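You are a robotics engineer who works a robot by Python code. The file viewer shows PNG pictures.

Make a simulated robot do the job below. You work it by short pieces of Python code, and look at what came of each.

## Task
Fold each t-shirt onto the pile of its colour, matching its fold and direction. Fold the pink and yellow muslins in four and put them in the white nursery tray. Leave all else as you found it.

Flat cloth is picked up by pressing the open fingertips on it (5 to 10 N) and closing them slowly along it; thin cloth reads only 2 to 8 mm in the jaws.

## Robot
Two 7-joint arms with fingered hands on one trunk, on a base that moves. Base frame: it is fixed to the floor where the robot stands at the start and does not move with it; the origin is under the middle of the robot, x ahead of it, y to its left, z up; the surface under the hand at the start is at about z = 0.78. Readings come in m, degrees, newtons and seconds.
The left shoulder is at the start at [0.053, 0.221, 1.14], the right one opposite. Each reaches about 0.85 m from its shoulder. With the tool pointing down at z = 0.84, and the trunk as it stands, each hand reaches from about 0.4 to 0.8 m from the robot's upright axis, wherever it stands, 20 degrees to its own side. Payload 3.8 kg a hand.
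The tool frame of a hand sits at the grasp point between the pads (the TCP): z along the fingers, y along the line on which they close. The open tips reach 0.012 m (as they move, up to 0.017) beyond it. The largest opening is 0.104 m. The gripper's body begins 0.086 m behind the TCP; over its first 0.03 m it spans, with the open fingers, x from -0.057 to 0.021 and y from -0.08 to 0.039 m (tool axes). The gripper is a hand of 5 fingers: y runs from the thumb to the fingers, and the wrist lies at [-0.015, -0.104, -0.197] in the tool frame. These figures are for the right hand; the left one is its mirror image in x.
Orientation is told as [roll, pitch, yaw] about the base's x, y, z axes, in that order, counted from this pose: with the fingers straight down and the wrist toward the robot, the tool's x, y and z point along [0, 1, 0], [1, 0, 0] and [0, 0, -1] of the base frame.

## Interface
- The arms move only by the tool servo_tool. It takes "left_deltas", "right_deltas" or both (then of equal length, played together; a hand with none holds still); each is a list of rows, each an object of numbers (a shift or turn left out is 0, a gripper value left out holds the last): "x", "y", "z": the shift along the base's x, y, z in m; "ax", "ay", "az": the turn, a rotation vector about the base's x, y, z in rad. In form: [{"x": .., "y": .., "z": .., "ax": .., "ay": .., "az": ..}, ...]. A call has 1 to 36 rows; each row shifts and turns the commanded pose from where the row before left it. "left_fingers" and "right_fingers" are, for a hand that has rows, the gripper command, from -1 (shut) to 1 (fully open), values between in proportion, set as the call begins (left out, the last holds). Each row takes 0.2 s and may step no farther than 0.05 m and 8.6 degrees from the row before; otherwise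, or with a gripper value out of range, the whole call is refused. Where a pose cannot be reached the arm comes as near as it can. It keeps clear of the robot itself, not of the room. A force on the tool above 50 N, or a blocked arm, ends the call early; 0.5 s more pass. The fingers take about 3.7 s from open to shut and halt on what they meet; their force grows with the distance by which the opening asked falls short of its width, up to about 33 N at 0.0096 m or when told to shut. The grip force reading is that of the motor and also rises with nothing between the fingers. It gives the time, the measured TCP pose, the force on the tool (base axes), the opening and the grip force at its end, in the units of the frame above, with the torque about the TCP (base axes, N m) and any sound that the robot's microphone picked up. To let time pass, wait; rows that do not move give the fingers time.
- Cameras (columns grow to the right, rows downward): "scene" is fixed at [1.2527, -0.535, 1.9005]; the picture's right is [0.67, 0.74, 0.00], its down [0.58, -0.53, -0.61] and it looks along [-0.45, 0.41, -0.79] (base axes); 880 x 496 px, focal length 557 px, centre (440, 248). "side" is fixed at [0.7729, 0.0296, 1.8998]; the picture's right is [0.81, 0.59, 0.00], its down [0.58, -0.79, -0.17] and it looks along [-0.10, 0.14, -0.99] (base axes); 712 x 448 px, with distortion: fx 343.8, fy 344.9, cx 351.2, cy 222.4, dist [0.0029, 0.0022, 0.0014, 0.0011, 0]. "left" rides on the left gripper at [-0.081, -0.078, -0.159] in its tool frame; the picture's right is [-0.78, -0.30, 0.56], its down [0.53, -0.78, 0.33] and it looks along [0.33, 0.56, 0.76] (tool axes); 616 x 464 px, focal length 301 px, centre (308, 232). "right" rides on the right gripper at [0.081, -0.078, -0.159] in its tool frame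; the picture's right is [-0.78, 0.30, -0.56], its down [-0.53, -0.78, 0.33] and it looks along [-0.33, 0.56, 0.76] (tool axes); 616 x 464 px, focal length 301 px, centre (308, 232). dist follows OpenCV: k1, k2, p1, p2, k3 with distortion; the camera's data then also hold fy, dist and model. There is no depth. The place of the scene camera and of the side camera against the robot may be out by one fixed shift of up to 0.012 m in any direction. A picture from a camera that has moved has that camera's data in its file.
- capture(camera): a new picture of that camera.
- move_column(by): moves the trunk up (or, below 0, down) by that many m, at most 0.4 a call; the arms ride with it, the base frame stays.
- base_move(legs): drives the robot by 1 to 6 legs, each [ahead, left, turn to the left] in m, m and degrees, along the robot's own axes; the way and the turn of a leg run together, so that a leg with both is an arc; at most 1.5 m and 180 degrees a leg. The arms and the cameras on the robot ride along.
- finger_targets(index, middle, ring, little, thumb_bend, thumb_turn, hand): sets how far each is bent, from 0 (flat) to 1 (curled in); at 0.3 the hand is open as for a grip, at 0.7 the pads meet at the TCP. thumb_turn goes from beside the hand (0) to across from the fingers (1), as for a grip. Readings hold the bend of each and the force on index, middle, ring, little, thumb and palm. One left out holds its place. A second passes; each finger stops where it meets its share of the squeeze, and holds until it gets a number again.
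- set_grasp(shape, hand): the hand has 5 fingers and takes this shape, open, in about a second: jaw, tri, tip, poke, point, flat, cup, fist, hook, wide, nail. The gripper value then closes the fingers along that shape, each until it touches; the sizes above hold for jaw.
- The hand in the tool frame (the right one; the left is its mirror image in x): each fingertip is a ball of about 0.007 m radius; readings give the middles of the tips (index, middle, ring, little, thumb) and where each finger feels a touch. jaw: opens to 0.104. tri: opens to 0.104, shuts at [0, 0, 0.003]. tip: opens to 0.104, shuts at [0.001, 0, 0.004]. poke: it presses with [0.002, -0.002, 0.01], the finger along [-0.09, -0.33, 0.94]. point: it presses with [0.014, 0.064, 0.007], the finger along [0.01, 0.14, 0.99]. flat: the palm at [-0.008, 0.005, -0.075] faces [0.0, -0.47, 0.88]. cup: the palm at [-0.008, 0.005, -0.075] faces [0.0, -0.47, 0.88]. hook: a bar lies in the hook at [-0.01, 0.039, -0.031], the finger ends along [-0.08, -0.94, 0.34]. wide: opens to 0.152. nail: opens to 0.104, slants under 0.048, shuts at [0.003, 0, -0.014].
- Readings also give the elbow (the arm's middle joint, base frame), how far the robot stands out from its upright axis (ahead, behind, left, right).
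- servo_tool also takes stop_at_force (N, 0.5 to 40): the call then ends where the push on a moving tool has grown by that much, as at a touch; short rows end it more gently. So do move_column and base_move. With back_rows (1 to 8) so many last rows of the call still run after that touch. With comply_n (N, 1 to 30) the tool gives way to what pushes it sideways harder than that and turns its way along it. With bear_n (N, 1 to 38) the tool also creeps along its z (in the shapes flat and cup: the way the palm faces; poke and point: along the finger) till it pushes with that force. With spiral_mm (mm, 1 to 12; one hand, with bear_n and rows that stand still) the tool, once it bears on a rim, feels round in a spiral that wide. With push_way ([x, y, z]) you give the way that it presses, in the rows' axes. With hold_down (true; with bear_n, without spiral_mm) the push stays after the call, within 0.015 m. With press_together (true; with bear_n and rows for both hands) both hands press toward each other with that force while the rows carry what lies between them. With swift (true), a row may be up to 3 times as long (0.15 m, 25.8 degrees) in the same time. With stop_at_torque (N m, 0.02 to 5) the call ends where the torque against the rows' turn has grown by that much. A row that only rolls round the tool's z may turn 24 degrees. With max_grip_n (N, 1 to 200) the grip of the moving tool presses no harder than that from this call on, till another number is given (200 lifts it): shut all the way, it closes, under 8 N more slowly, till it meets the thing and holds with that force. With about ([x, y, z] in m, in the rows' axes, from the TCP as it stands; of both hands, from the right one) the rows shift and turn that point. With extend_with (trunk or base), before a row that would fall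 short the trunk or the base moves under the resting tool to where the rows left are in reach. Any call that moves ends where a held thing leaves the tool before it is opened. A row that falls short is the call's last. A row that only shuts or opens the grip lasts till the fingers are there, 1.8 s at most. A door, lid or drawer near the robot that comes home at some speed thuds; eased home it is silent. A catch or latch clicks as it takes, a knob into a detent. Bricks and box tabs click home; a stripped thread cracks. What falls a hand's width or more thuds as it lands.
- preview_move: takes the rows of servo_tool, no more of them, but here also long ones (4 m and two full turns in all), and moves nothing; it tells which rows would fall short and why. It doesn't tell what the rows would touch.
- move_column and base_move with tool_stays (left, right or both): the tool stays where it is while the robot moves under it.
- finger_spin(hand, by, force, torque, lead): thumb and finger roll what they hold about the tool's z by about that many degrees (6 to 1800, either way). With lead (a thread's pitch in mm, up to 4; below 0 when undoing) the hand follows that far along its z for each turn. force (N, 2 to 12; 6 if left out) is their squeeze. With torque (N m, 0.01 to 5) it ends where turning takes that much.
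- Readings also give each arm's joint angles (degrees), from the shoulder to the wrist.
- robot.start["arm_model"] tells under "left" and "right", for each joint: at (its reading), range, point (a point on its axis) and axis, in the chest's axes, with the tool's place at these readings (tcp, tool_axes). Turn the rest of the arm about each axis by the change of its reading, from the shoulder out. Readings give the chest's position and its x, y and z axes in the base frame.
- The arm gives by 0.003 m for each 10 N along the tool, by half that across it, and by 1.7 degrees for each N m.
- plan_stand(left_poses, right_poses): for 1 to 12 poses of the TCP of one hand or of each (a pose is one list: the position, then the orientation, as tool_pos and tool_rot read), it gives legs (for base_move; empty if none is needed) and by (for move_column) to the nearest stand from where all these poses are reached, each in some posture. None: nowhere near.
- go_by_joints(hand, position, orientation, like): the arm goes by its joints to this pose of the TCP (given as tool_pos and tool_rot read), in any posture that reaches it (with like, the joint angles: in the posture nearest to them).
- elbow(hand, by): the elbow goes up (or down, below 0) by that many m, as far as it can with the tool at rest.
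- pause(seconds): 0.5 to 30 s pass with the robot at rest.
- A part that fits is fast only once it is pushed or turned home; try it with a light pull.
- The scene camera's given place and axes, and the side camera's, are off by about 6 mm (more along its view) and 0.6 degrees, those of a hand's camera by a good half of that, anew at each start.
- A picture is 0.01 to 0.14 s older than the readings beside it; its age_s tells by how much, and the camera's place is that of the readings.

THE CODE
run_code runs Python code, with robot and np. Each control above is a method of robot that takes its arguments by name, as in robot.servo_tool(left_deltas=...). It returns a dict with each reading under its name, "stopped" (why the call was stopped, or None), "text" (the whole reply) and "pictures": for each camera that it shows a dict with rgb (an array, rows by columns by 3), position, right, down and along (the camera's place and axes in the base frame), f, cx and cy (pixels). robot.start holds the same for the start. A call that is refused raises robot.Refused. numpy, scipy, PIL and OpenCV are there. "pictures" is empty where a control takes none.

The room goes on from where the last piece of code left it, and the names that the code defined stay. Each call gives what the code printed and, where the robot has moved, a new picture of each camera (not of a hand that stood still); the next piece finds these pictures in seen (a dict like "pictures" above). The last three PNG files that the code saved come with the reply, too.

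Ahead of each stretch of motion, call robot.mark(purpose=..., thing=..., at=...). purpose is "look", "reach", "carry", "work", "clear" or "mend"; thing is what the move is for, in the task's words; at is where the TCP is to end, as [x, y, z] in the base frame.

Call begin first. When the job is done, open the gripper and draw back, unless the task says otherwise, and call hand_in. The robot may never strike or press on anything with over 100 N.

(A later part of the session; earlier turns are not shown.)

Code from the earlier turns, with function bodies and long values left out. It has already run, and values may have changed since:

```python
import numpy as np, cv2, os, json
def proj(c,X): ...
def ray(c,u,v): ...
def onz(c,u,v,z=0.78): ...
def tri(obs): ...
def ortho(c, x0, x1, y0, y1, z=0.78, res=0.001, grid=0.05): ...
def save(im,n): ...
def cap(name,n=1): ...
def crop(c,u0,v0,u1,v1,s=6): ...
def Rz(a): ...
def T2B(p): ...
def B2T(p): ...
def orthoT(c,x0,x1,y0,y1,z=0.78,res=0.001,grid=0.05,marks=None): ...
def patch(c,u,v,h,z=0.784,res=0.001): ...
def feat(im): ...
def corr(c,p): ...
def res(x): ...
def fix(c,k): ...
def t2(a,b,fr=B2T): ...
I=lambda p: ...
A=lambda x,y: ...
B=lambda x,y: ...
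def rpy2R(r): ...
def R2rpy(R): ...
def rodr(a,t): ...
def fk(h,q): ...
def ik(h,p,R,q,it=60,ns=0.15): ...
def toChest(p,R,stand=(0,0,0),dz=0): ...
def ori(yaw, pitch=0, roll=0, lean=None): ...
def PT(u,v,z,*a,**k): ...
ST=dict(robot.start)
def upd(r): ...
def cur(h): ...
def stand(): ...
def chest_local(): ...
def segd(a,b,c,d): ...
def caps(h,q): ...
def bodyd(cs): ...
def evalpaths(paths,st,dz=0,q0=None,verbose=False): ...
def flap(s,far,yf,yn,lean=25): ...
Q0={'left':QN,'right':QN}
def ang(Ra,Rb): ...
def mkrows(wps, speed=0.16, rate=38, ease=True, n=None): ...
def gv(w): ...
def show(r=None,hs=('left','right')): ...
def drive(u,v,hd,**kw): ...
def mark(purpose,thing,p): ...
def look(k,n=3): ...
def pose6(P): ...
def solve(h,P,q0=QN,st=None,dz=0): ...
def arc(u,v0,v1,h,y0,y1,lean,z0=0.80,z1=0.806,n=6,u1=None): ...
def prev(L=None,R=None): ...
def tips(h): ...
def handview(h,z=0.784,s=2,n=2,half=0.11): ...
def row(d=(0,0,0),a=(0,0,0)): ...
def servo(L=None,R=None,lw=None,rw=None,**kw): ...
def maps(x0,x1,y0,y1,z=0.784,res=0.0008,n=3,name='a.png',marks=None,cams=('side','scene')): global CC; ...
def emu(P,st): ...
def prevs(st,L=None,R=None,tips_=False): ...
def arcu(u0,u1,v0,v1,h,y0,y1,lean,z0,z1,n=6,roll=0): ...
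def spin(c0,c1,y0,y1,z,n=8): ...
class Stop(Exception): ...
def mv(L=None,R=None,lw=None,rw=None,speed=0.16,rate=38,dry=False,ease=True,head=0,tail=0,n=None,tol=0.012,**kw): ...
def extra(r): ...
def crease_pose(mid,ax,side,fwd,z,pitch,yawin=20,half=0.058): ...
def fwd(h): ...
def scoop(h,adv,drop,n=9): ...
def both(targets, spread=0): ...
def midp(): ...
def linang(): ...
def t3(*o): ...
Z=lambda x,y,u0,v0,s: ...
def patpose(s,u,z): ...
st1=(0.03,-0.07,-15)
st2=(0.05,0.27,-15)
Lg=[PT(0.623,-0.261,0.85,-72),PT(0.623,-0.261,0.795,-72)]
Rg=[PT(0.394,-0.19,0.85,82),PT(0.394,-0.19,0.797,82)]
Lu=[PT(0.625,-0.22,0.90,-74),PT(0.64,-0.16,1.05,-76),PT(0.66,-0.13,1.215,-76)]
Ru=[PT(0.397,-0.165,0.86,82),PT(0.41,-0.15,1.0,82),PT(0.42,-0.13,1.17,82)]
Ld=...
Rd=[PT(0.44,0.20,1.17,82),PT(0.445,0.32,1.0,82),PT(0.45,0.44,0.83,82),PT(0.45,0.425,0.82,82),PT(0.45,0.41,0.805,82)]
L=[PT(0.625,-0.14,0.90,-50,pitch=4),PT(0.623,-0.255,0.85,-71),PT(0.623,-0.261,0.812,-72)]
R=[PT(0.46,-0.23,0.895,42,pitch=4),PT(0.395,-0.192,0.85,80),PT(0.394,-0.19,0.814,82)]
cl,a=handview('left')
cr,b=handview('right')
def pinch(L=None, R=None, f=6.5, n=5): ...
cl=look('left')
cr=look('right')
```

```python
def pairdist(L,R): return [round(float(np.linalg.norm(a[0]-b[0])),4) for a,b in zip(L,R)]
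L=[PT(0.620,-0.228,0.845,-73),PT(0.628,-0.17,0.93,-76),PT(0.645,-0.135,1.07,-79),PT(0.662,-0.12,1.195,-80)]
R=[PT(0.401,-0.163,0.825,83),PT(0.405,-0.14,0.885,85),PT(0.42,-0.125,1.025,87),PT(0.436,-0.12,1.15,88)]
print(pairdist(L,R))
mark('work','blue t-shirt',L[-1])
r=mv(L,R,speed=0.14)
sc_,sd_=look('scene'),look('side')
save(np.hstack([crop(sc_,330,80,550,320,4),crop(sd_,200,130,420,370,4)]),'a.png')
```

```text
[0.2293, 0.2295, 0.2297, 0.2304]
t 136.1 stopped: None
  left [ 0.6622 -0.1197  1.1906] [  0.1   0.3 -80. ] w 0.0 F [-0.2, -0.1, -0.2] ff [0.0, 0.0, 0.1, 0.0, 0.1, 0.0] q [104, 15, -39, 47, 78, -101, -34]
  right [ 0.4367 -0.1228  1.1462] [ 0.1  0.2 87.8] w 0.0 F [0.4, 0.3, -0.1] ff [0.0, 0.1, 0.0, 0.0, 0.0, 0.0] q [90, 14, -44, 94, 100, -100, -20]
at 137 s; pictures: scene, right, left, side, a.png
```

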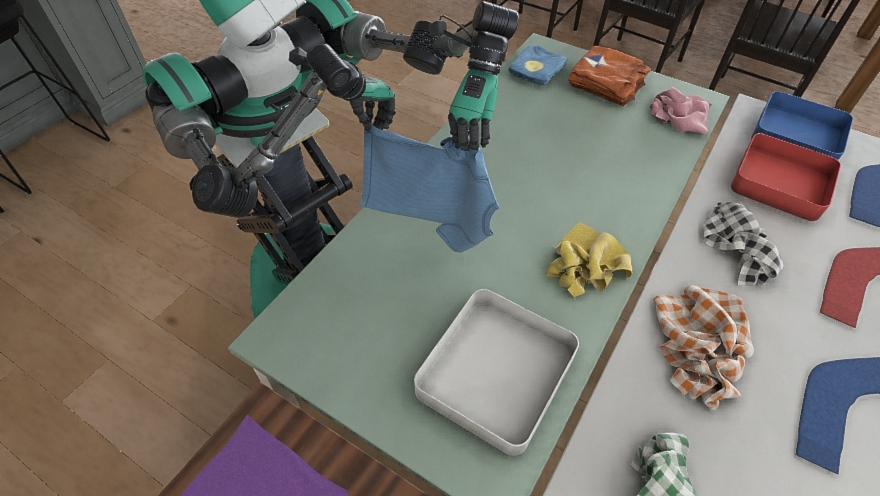

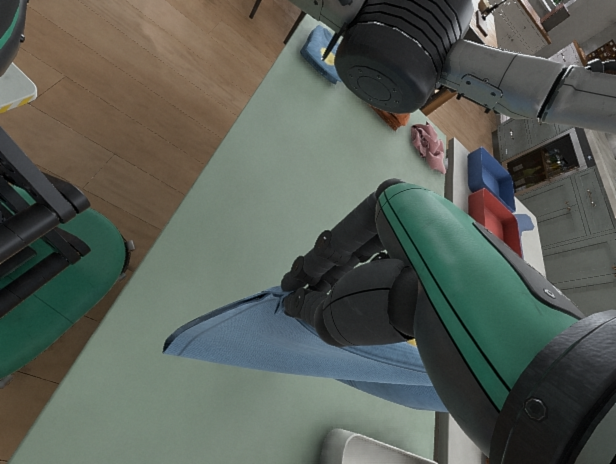

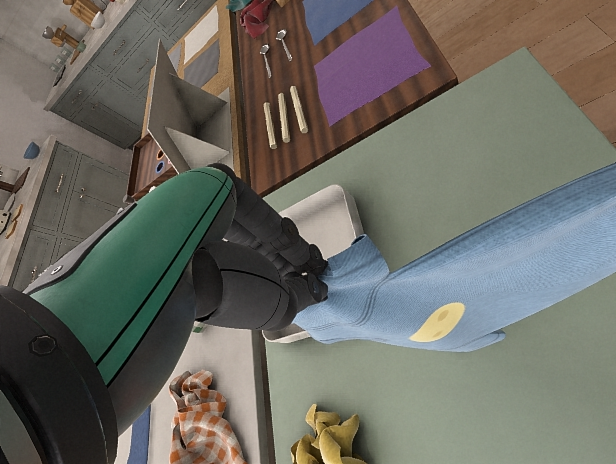

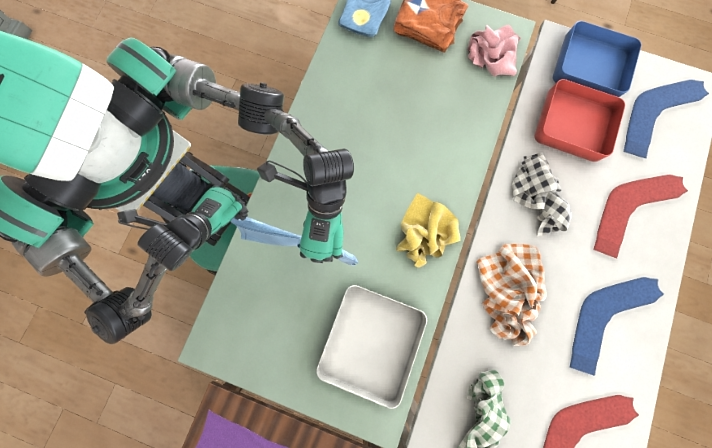

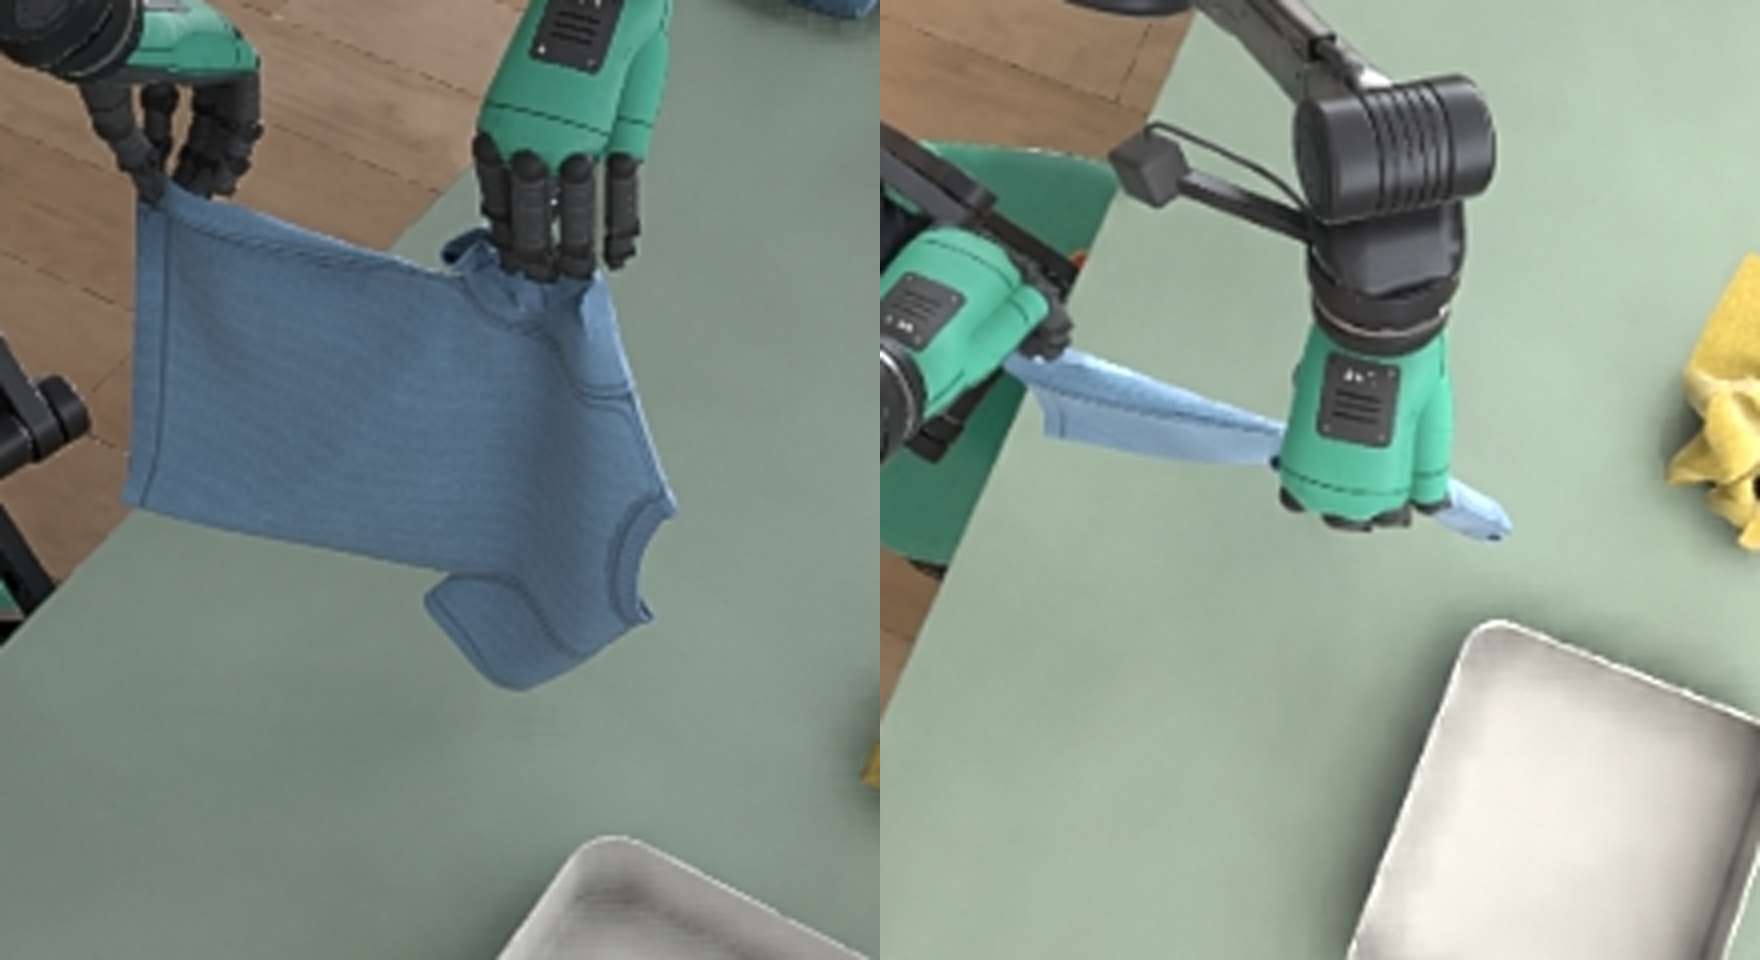

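```python
L=[PT(0.657,-0.21,1.19,-76),PT(0.654,-0.268,1.172,-72),PT(0.654,-0.20,1.10,-75),PT(0.654,-0.05,0.965,-78),PT(0.654,0.07,0.865,-76),PT(0.654,0.138,0.806,-74)]
R=[PT(0.436,-0.21,1.127,87),PT(0.436,-0.268,1.10,86),PT(0.436,-0.20,1.027,86),PT(0.436,-0.055,0.892,85),PT(0.436,0.04,0.814,84),PT(0.436,0.066,0.806,83)]
print(pairdist(L,R))
mark('work','blue t-shirt',L[-1])
r=mv(L,R,speed=0.14)
maps(0.33,0.85,-0.32,0.28,res=0.0007)
```

```text
[0.2298, 0.2296, 0.2299, 0.23, 0.2259, 0.2296]
t 142.9 stopped: None
  left [0.654  0.138  0.8058] [ -0.3  -0.1 -74.2] w 0.0 F [-0.2, -0.5, 0.0] ff [0.1, 0.0, 0.1, 0.0, 0.0, 0.0] q [51, 59, -44, 74, 100, -67, -61]
  right [0.4355 0.0658 0.8062] [ 0.1  0.2 83. ] w 0.0 F [0.4, 0.4, 0.2] ff [0.0, 0.1, 0.0, 0.0, 0.1, 0.0] q [60, -2, -74, 85, 63, -65, -22]
at 144 s; pictures: scene, right, left, side, a.png
```

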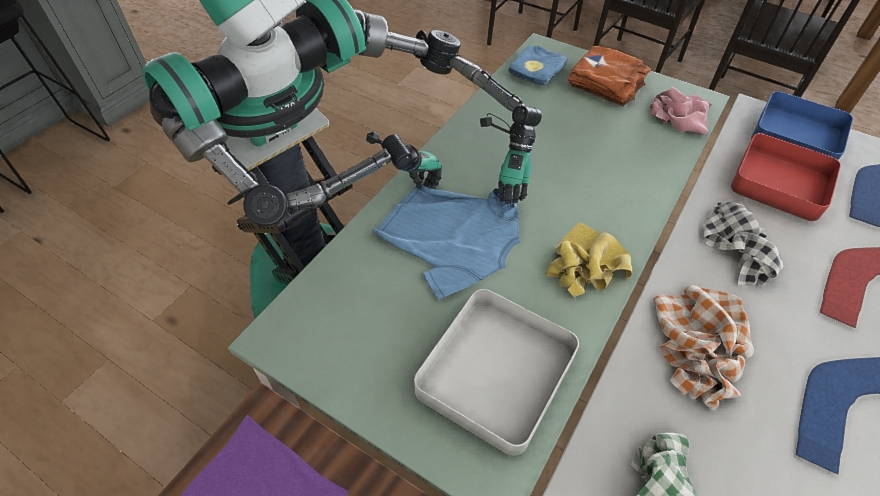

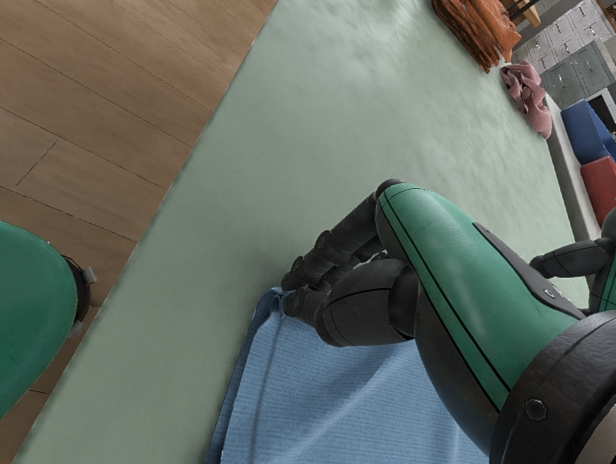

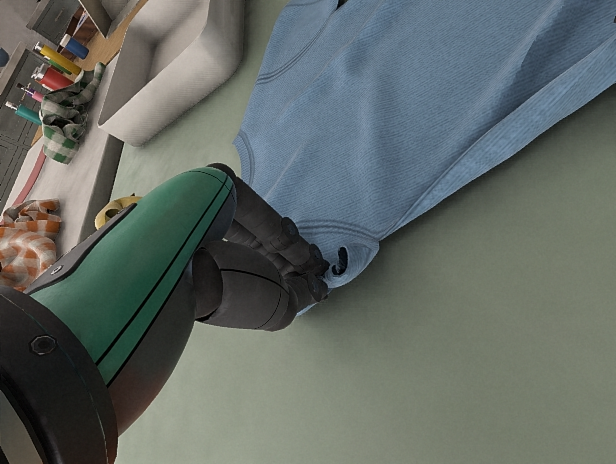

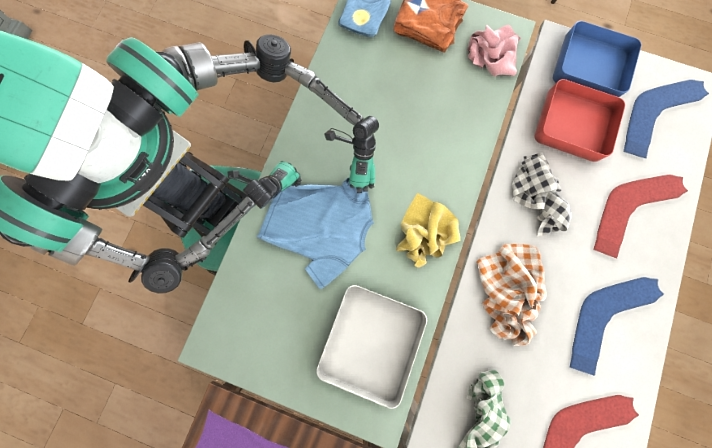

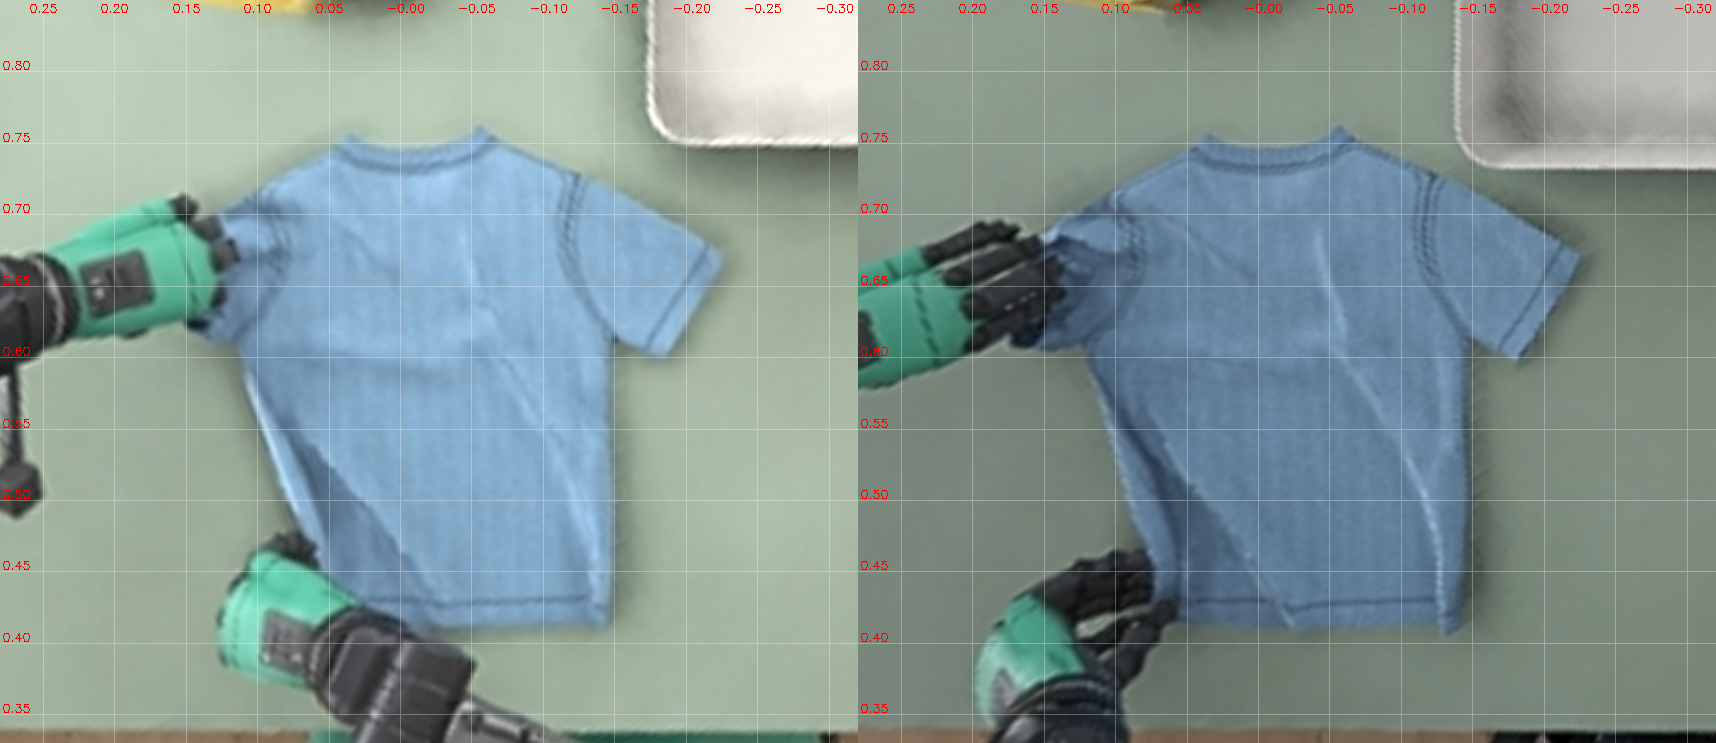

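```python
La=arc(0.654,0.138,-0.009,0.05,-74,-73,0,z0=0.806,z1=0.803)
Ra=arc(0.4355,0.0658,0.049,0.01,83,83,0,z0=0.806,z1=0.806)
mark('work','blue t-shirt',La[-1])
r=mv(La,Ra,speed=0.1)
maps(0.33,0.85,-0.32,0.28,res=0.0007)
cl=look('left');cr=look('right')
save(np.hstack([crop(cl,240,170,480,390,4),crop(cr,200,220,440,440,4)]),'b.png')
```

```text
t 146.4 stopped: None
  left [ 0.6538 -0.0097  0.8036] [ -0.   -0.1 -72.6] w 0.0 F [0.0, 0.0, 0.2] ff [0.1, 0.1, 0.1, 0.0, 0.1, 0.0] q [57, 46, -51, 79, 85, -61, -41]
  right [0.4359 0.049  0.806 ] [ 0.1  0.2 83. ] w 0.0 F [0.0, -0.2, 0.2] ff [0.0, 0.0, 0.0, 0.0, 0.0, 0.1] q [60, 1, -74, 87, 64, -66, -22]
at 146 s; pictures: scene, right, left, side, a.png, b.png
```

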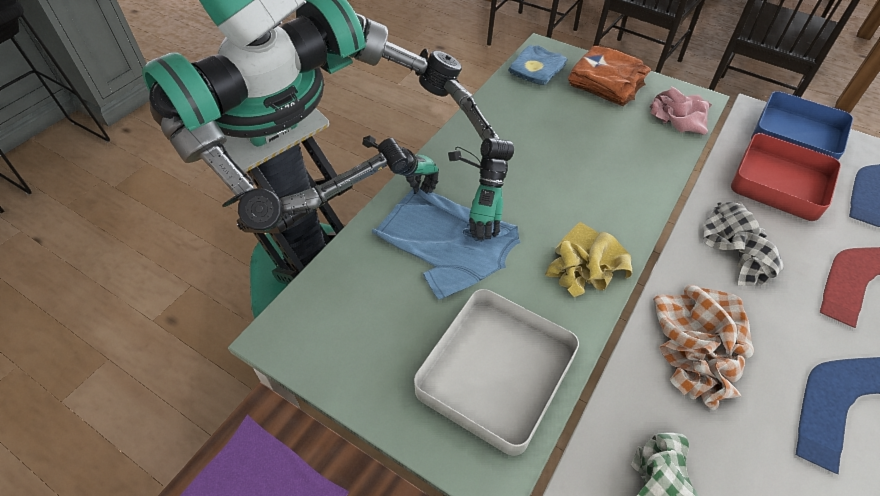

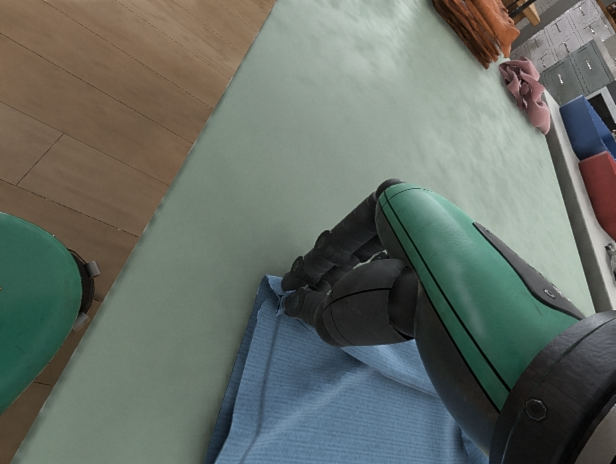

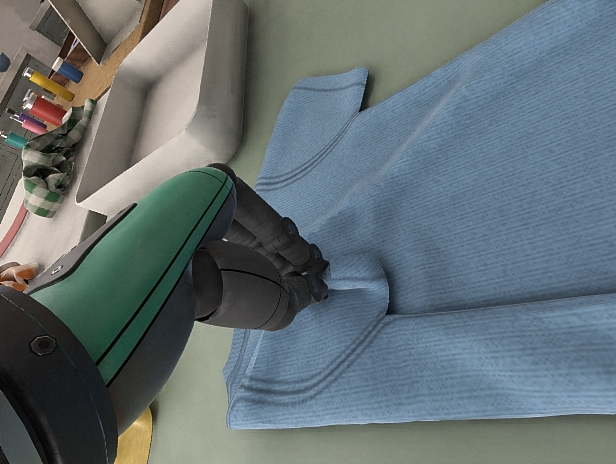

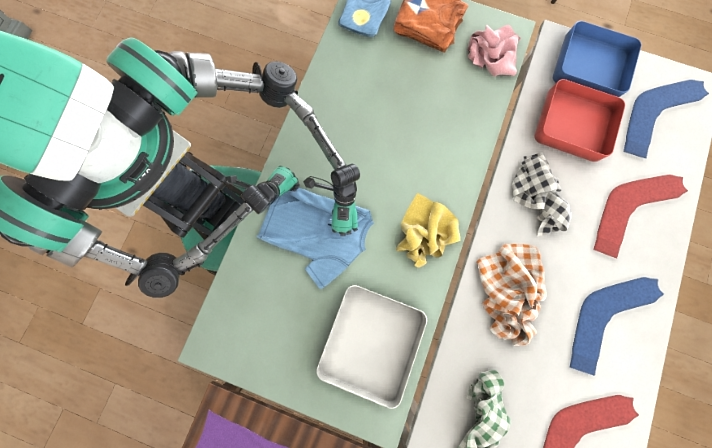

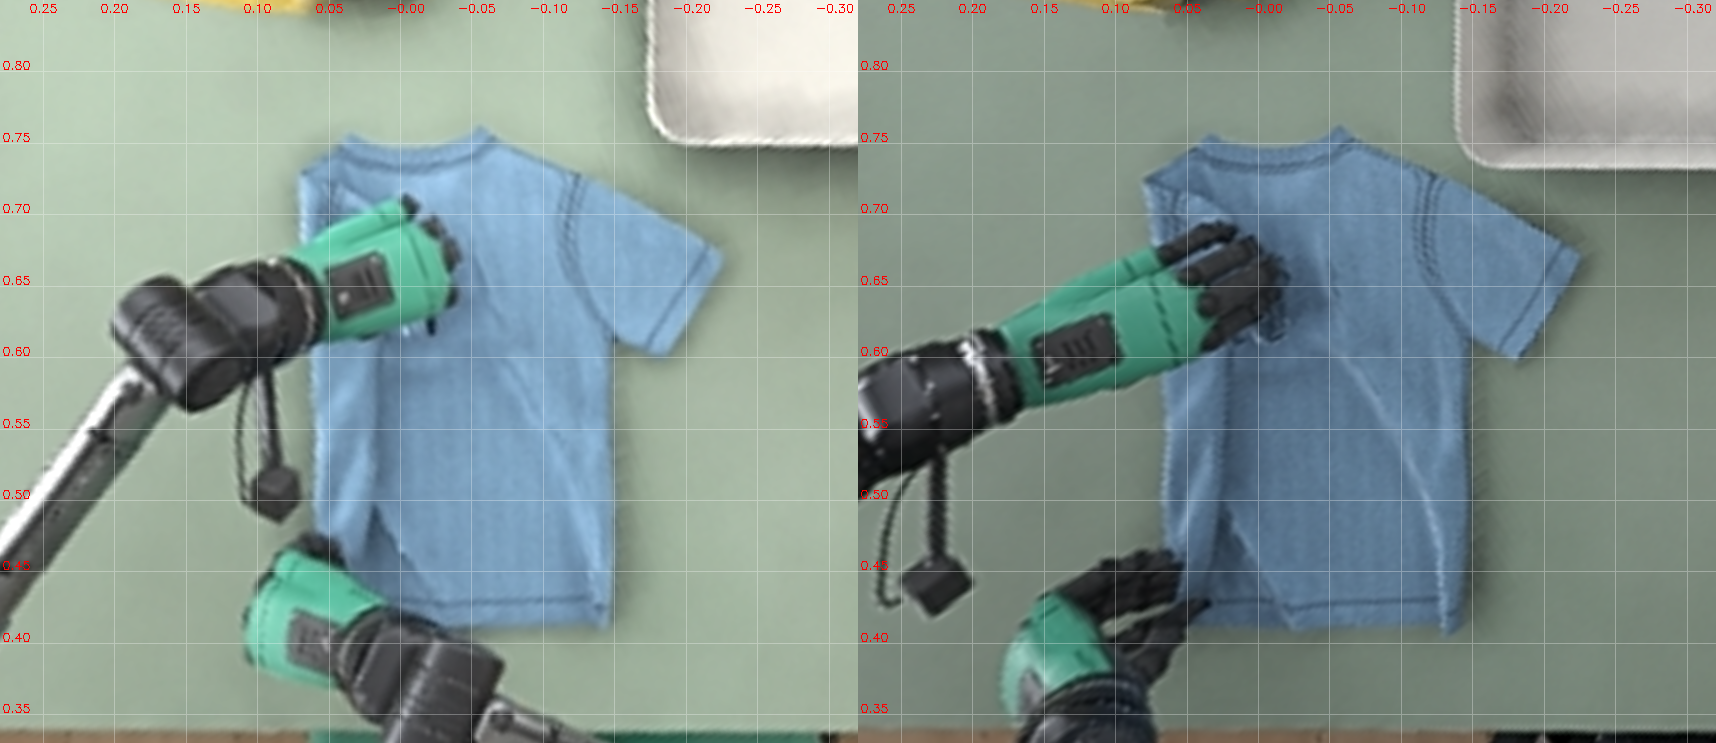

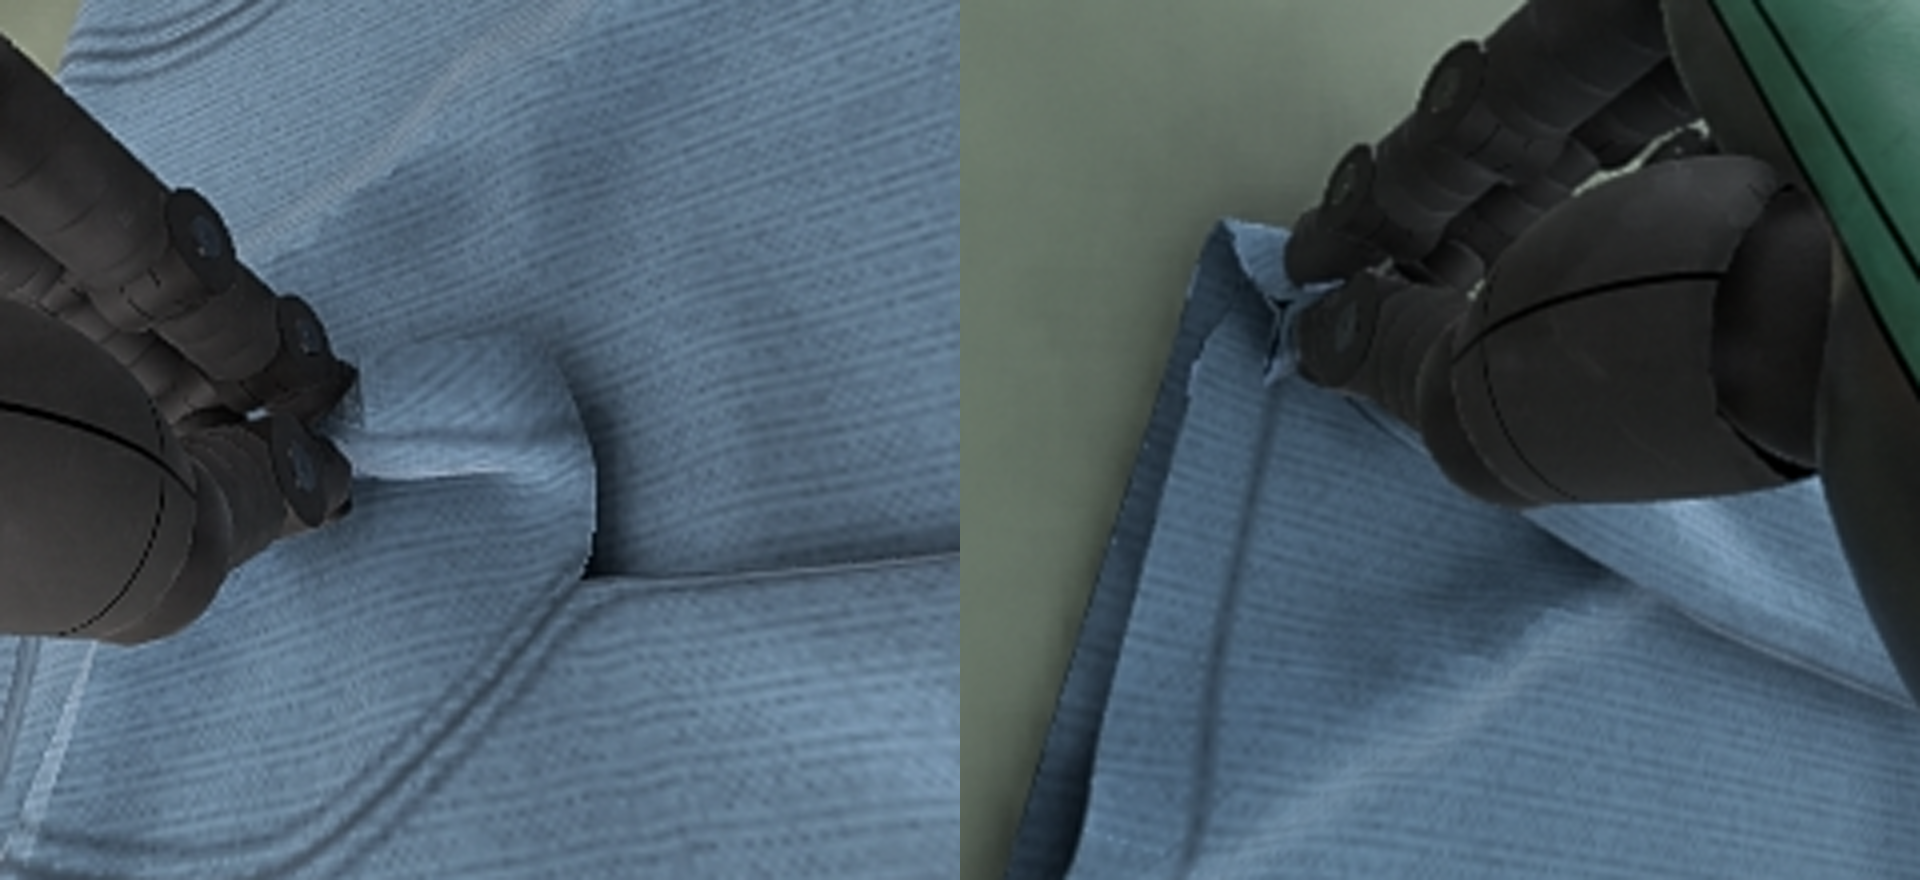

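```python
mark('clear','blue t-shirt',[0.66,-0.03,0.81])
r=servo([row((0.001,-0.005,0.001))]*4,[row((0,-0.005,0.0005))]*4,lw=0.032,rw=0.032)
maps(0.33,0.85,-0.32,0.28,res=0.0007)
cl=look('left');cr=look('right')
save(np.hstack([crop(cl,240,170,480,390,4),crop(cr,200,220,440,440,4)]),'b.png')
```

```text
t 147.7 stopped: None
  left [ 0.6581 -0.0292  0.8073] [  0.1  -0.2 -72.6] w 0.0336 F [0.0, -0.3, -0.2] ff [0.0, 0.0, 0.1, 0.1, 0.1, 0.0] q [59, 43, -52, 78, 84, -62, -39]
  right [0.4355 0.0292 0.8081] [ 0.1  0.1 82.8] w 0.0342 F [0.2, 0.1, 0.4] ff [0.0, 0.1, 0.0, 0.1, 0.1, 0.0] q [60, 5, -73, 90, 65, -66, -23]
at 148 s; pictures: scene, right, left, side, a.png, b.png
```

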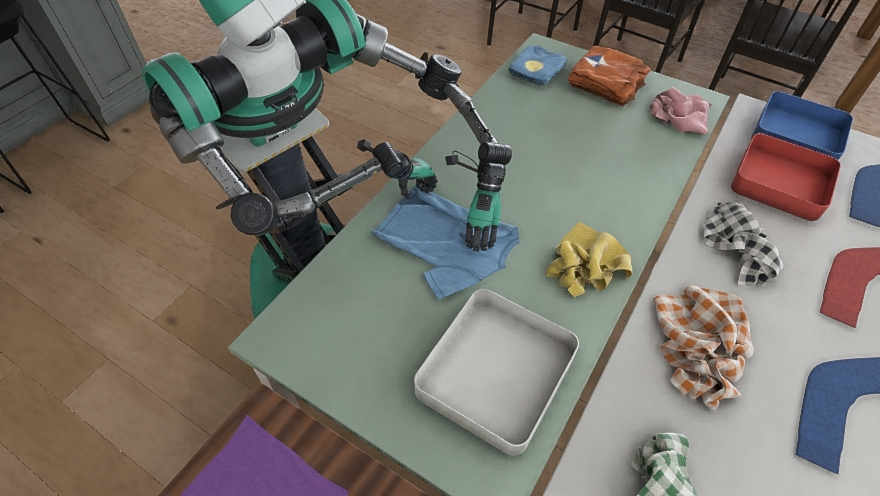

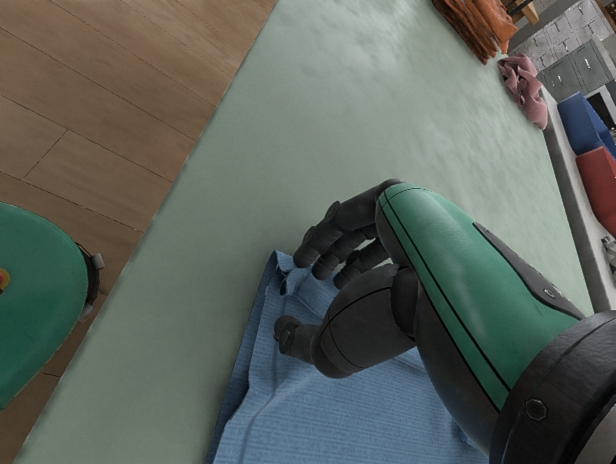

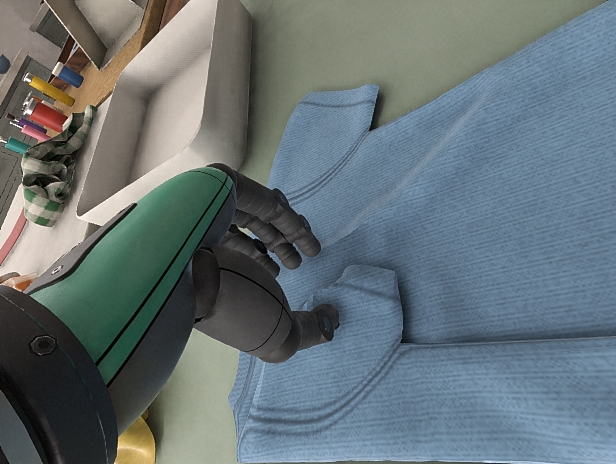

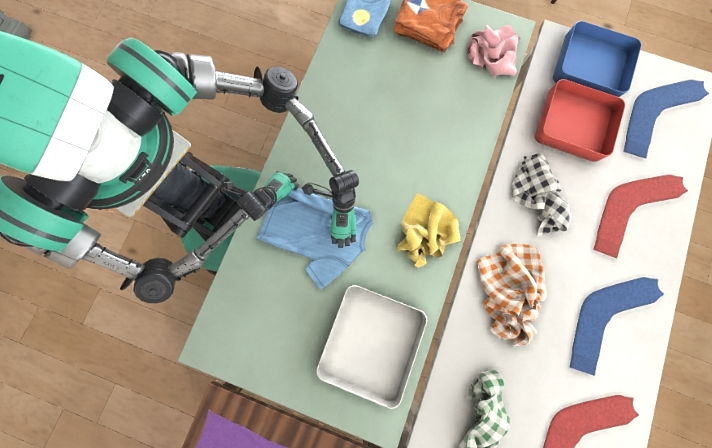

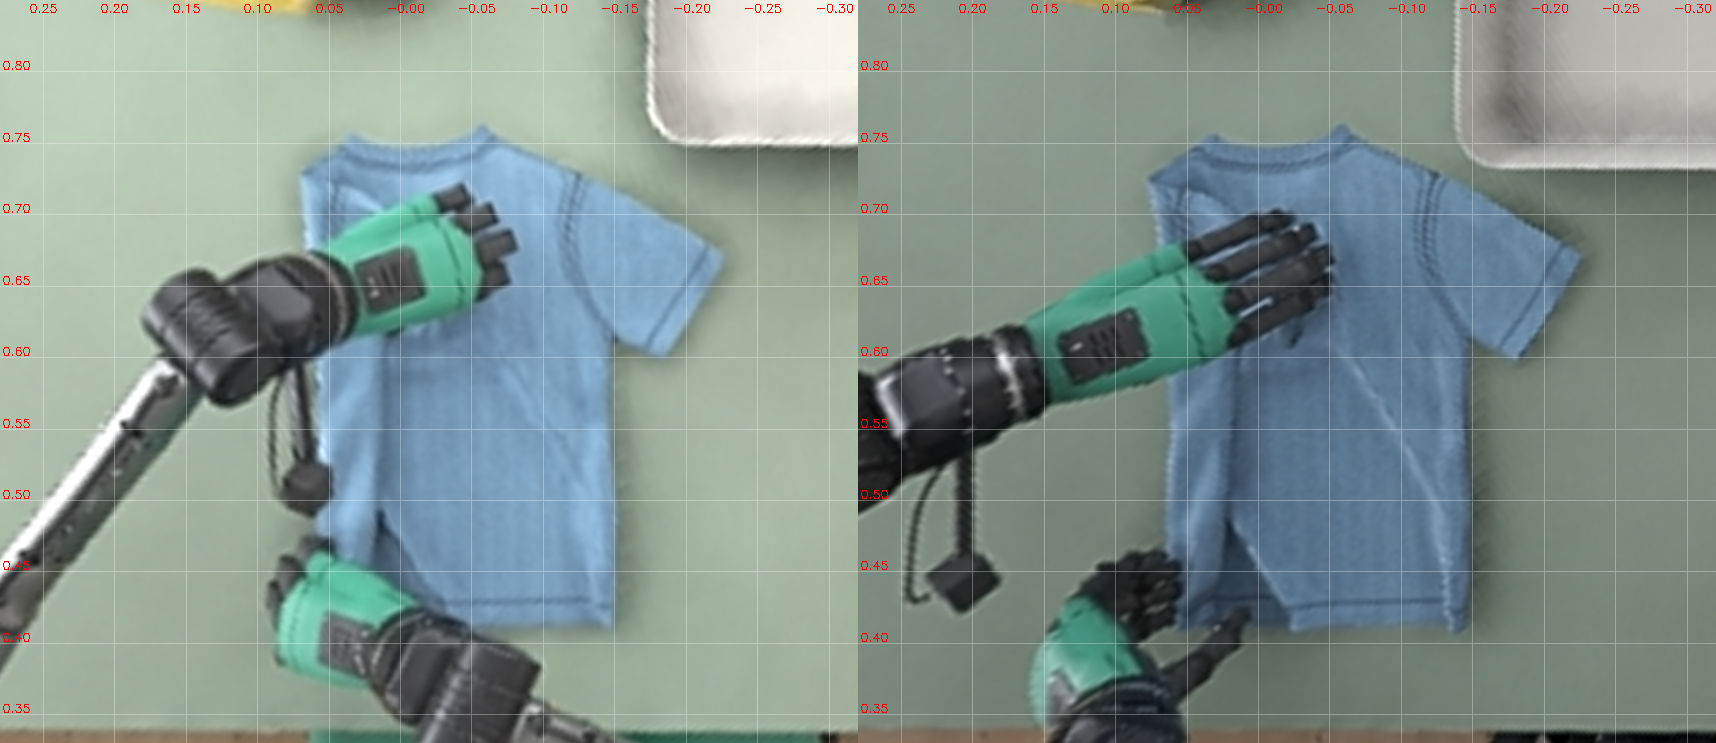

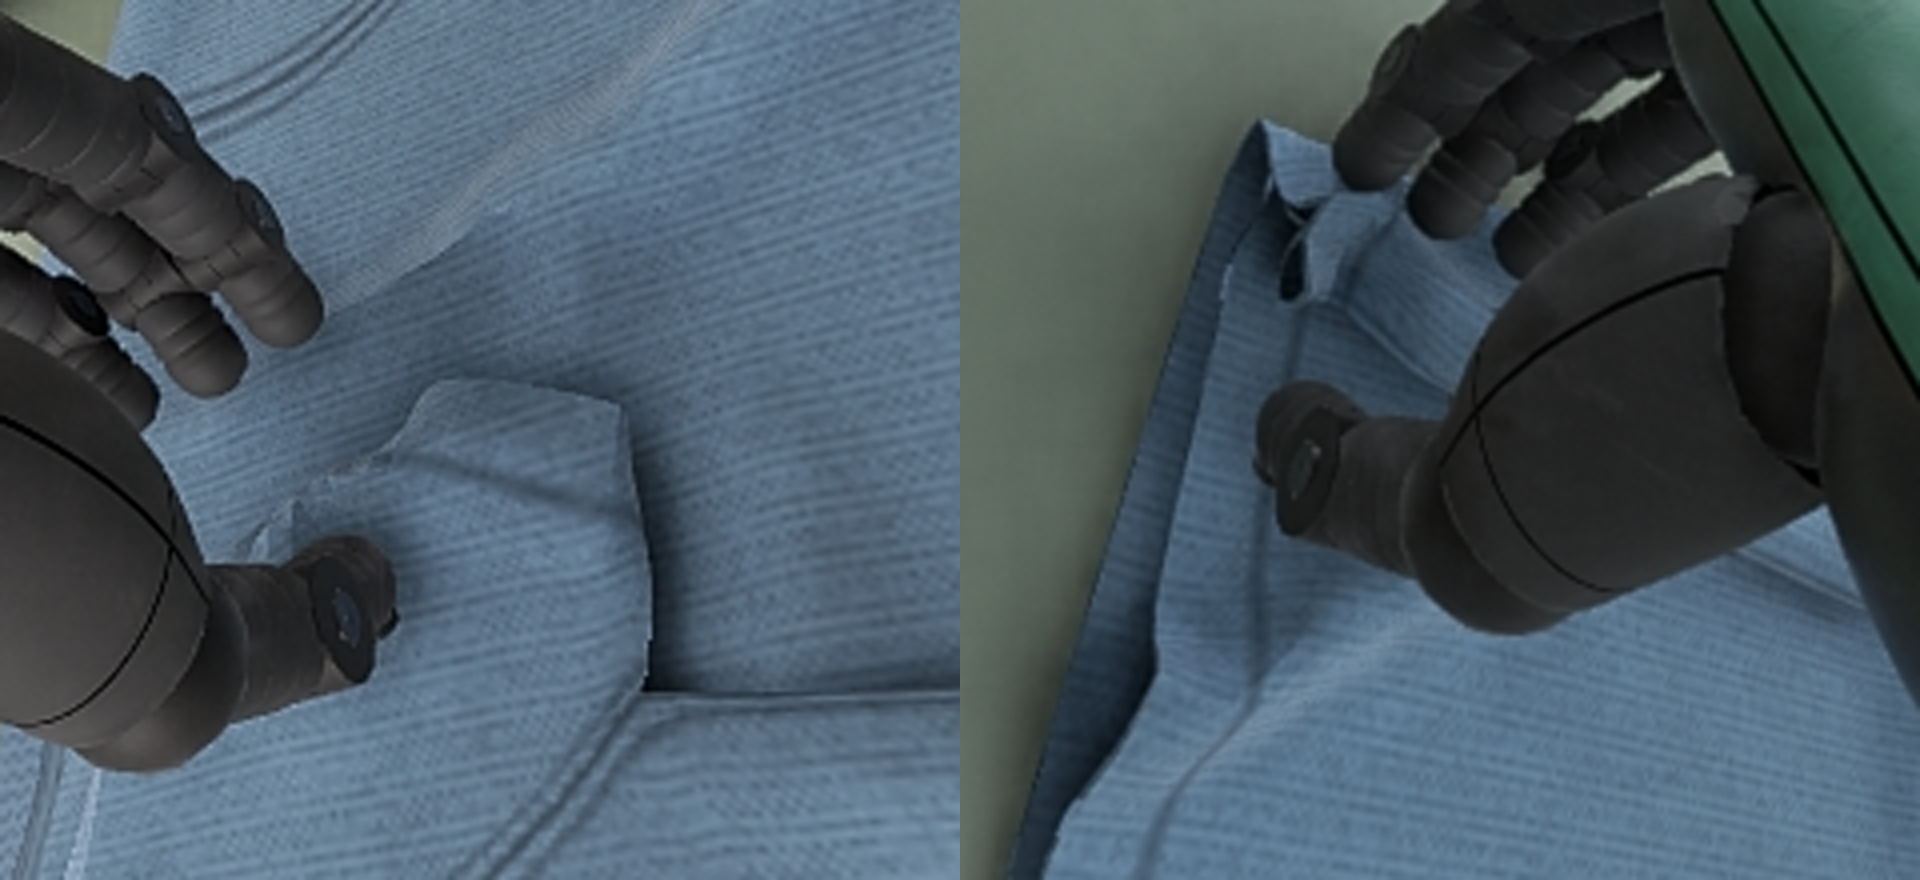

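```python
L=[PT(0.662,-0.05,0.805,-73,lean=(0,1,5)),PT(0.664,-0.085,0.806,-73,lean=(0,1,5)),PT(0.658,-0.14,0.825,-72),PT(0.653,-0.189,0.812,-72)]
R=[PT(0.435,0.01,0.8075,83,lean=(0,1,8)),PT(0.435,-0.02,0.808,83,lean=(0,1,8)),PT(0.434,-0.075,0.826,82),PT(0.433,-0.125,0.814,82)]
mark('reach','blue t-shirt',L[-1])
r=mv(L,R,lw=0.03,rw=0.028,speed=0.1)
maps(0.33,0.85,-0.32,0.28,res=0.0007)
cl,a=handview('left');cr,b=handview('right')
save(np.hstack([a[300:928,300:1200],b[200:828,130:1030]]),'b.png')
```

```text
t 150.2 stopped: None
  left [ 0.653  -0.1887  0.8127] [  0.1   0.4 -72.1] w 0.03 F [0.3, -0.1, 0.1] ff [0.1, 0.0, 0.0, 0.0, 0.0, 0.0] q [68, 21, -60, 65, 72, -59, -26]
  right [ 0.4334 -0.1246  0.8138] [-0.1 -0.3 82.2] w 0.0258 F [-0.2, 0.2, -0.1] ff [0.0, 0.1, 0.1, 0.0, 0.0, 0.0] q [57, 30, -65, 105, 76, -68, -34]
at 150 s; pictures: scene, right, left, side, a.png, b.png
```

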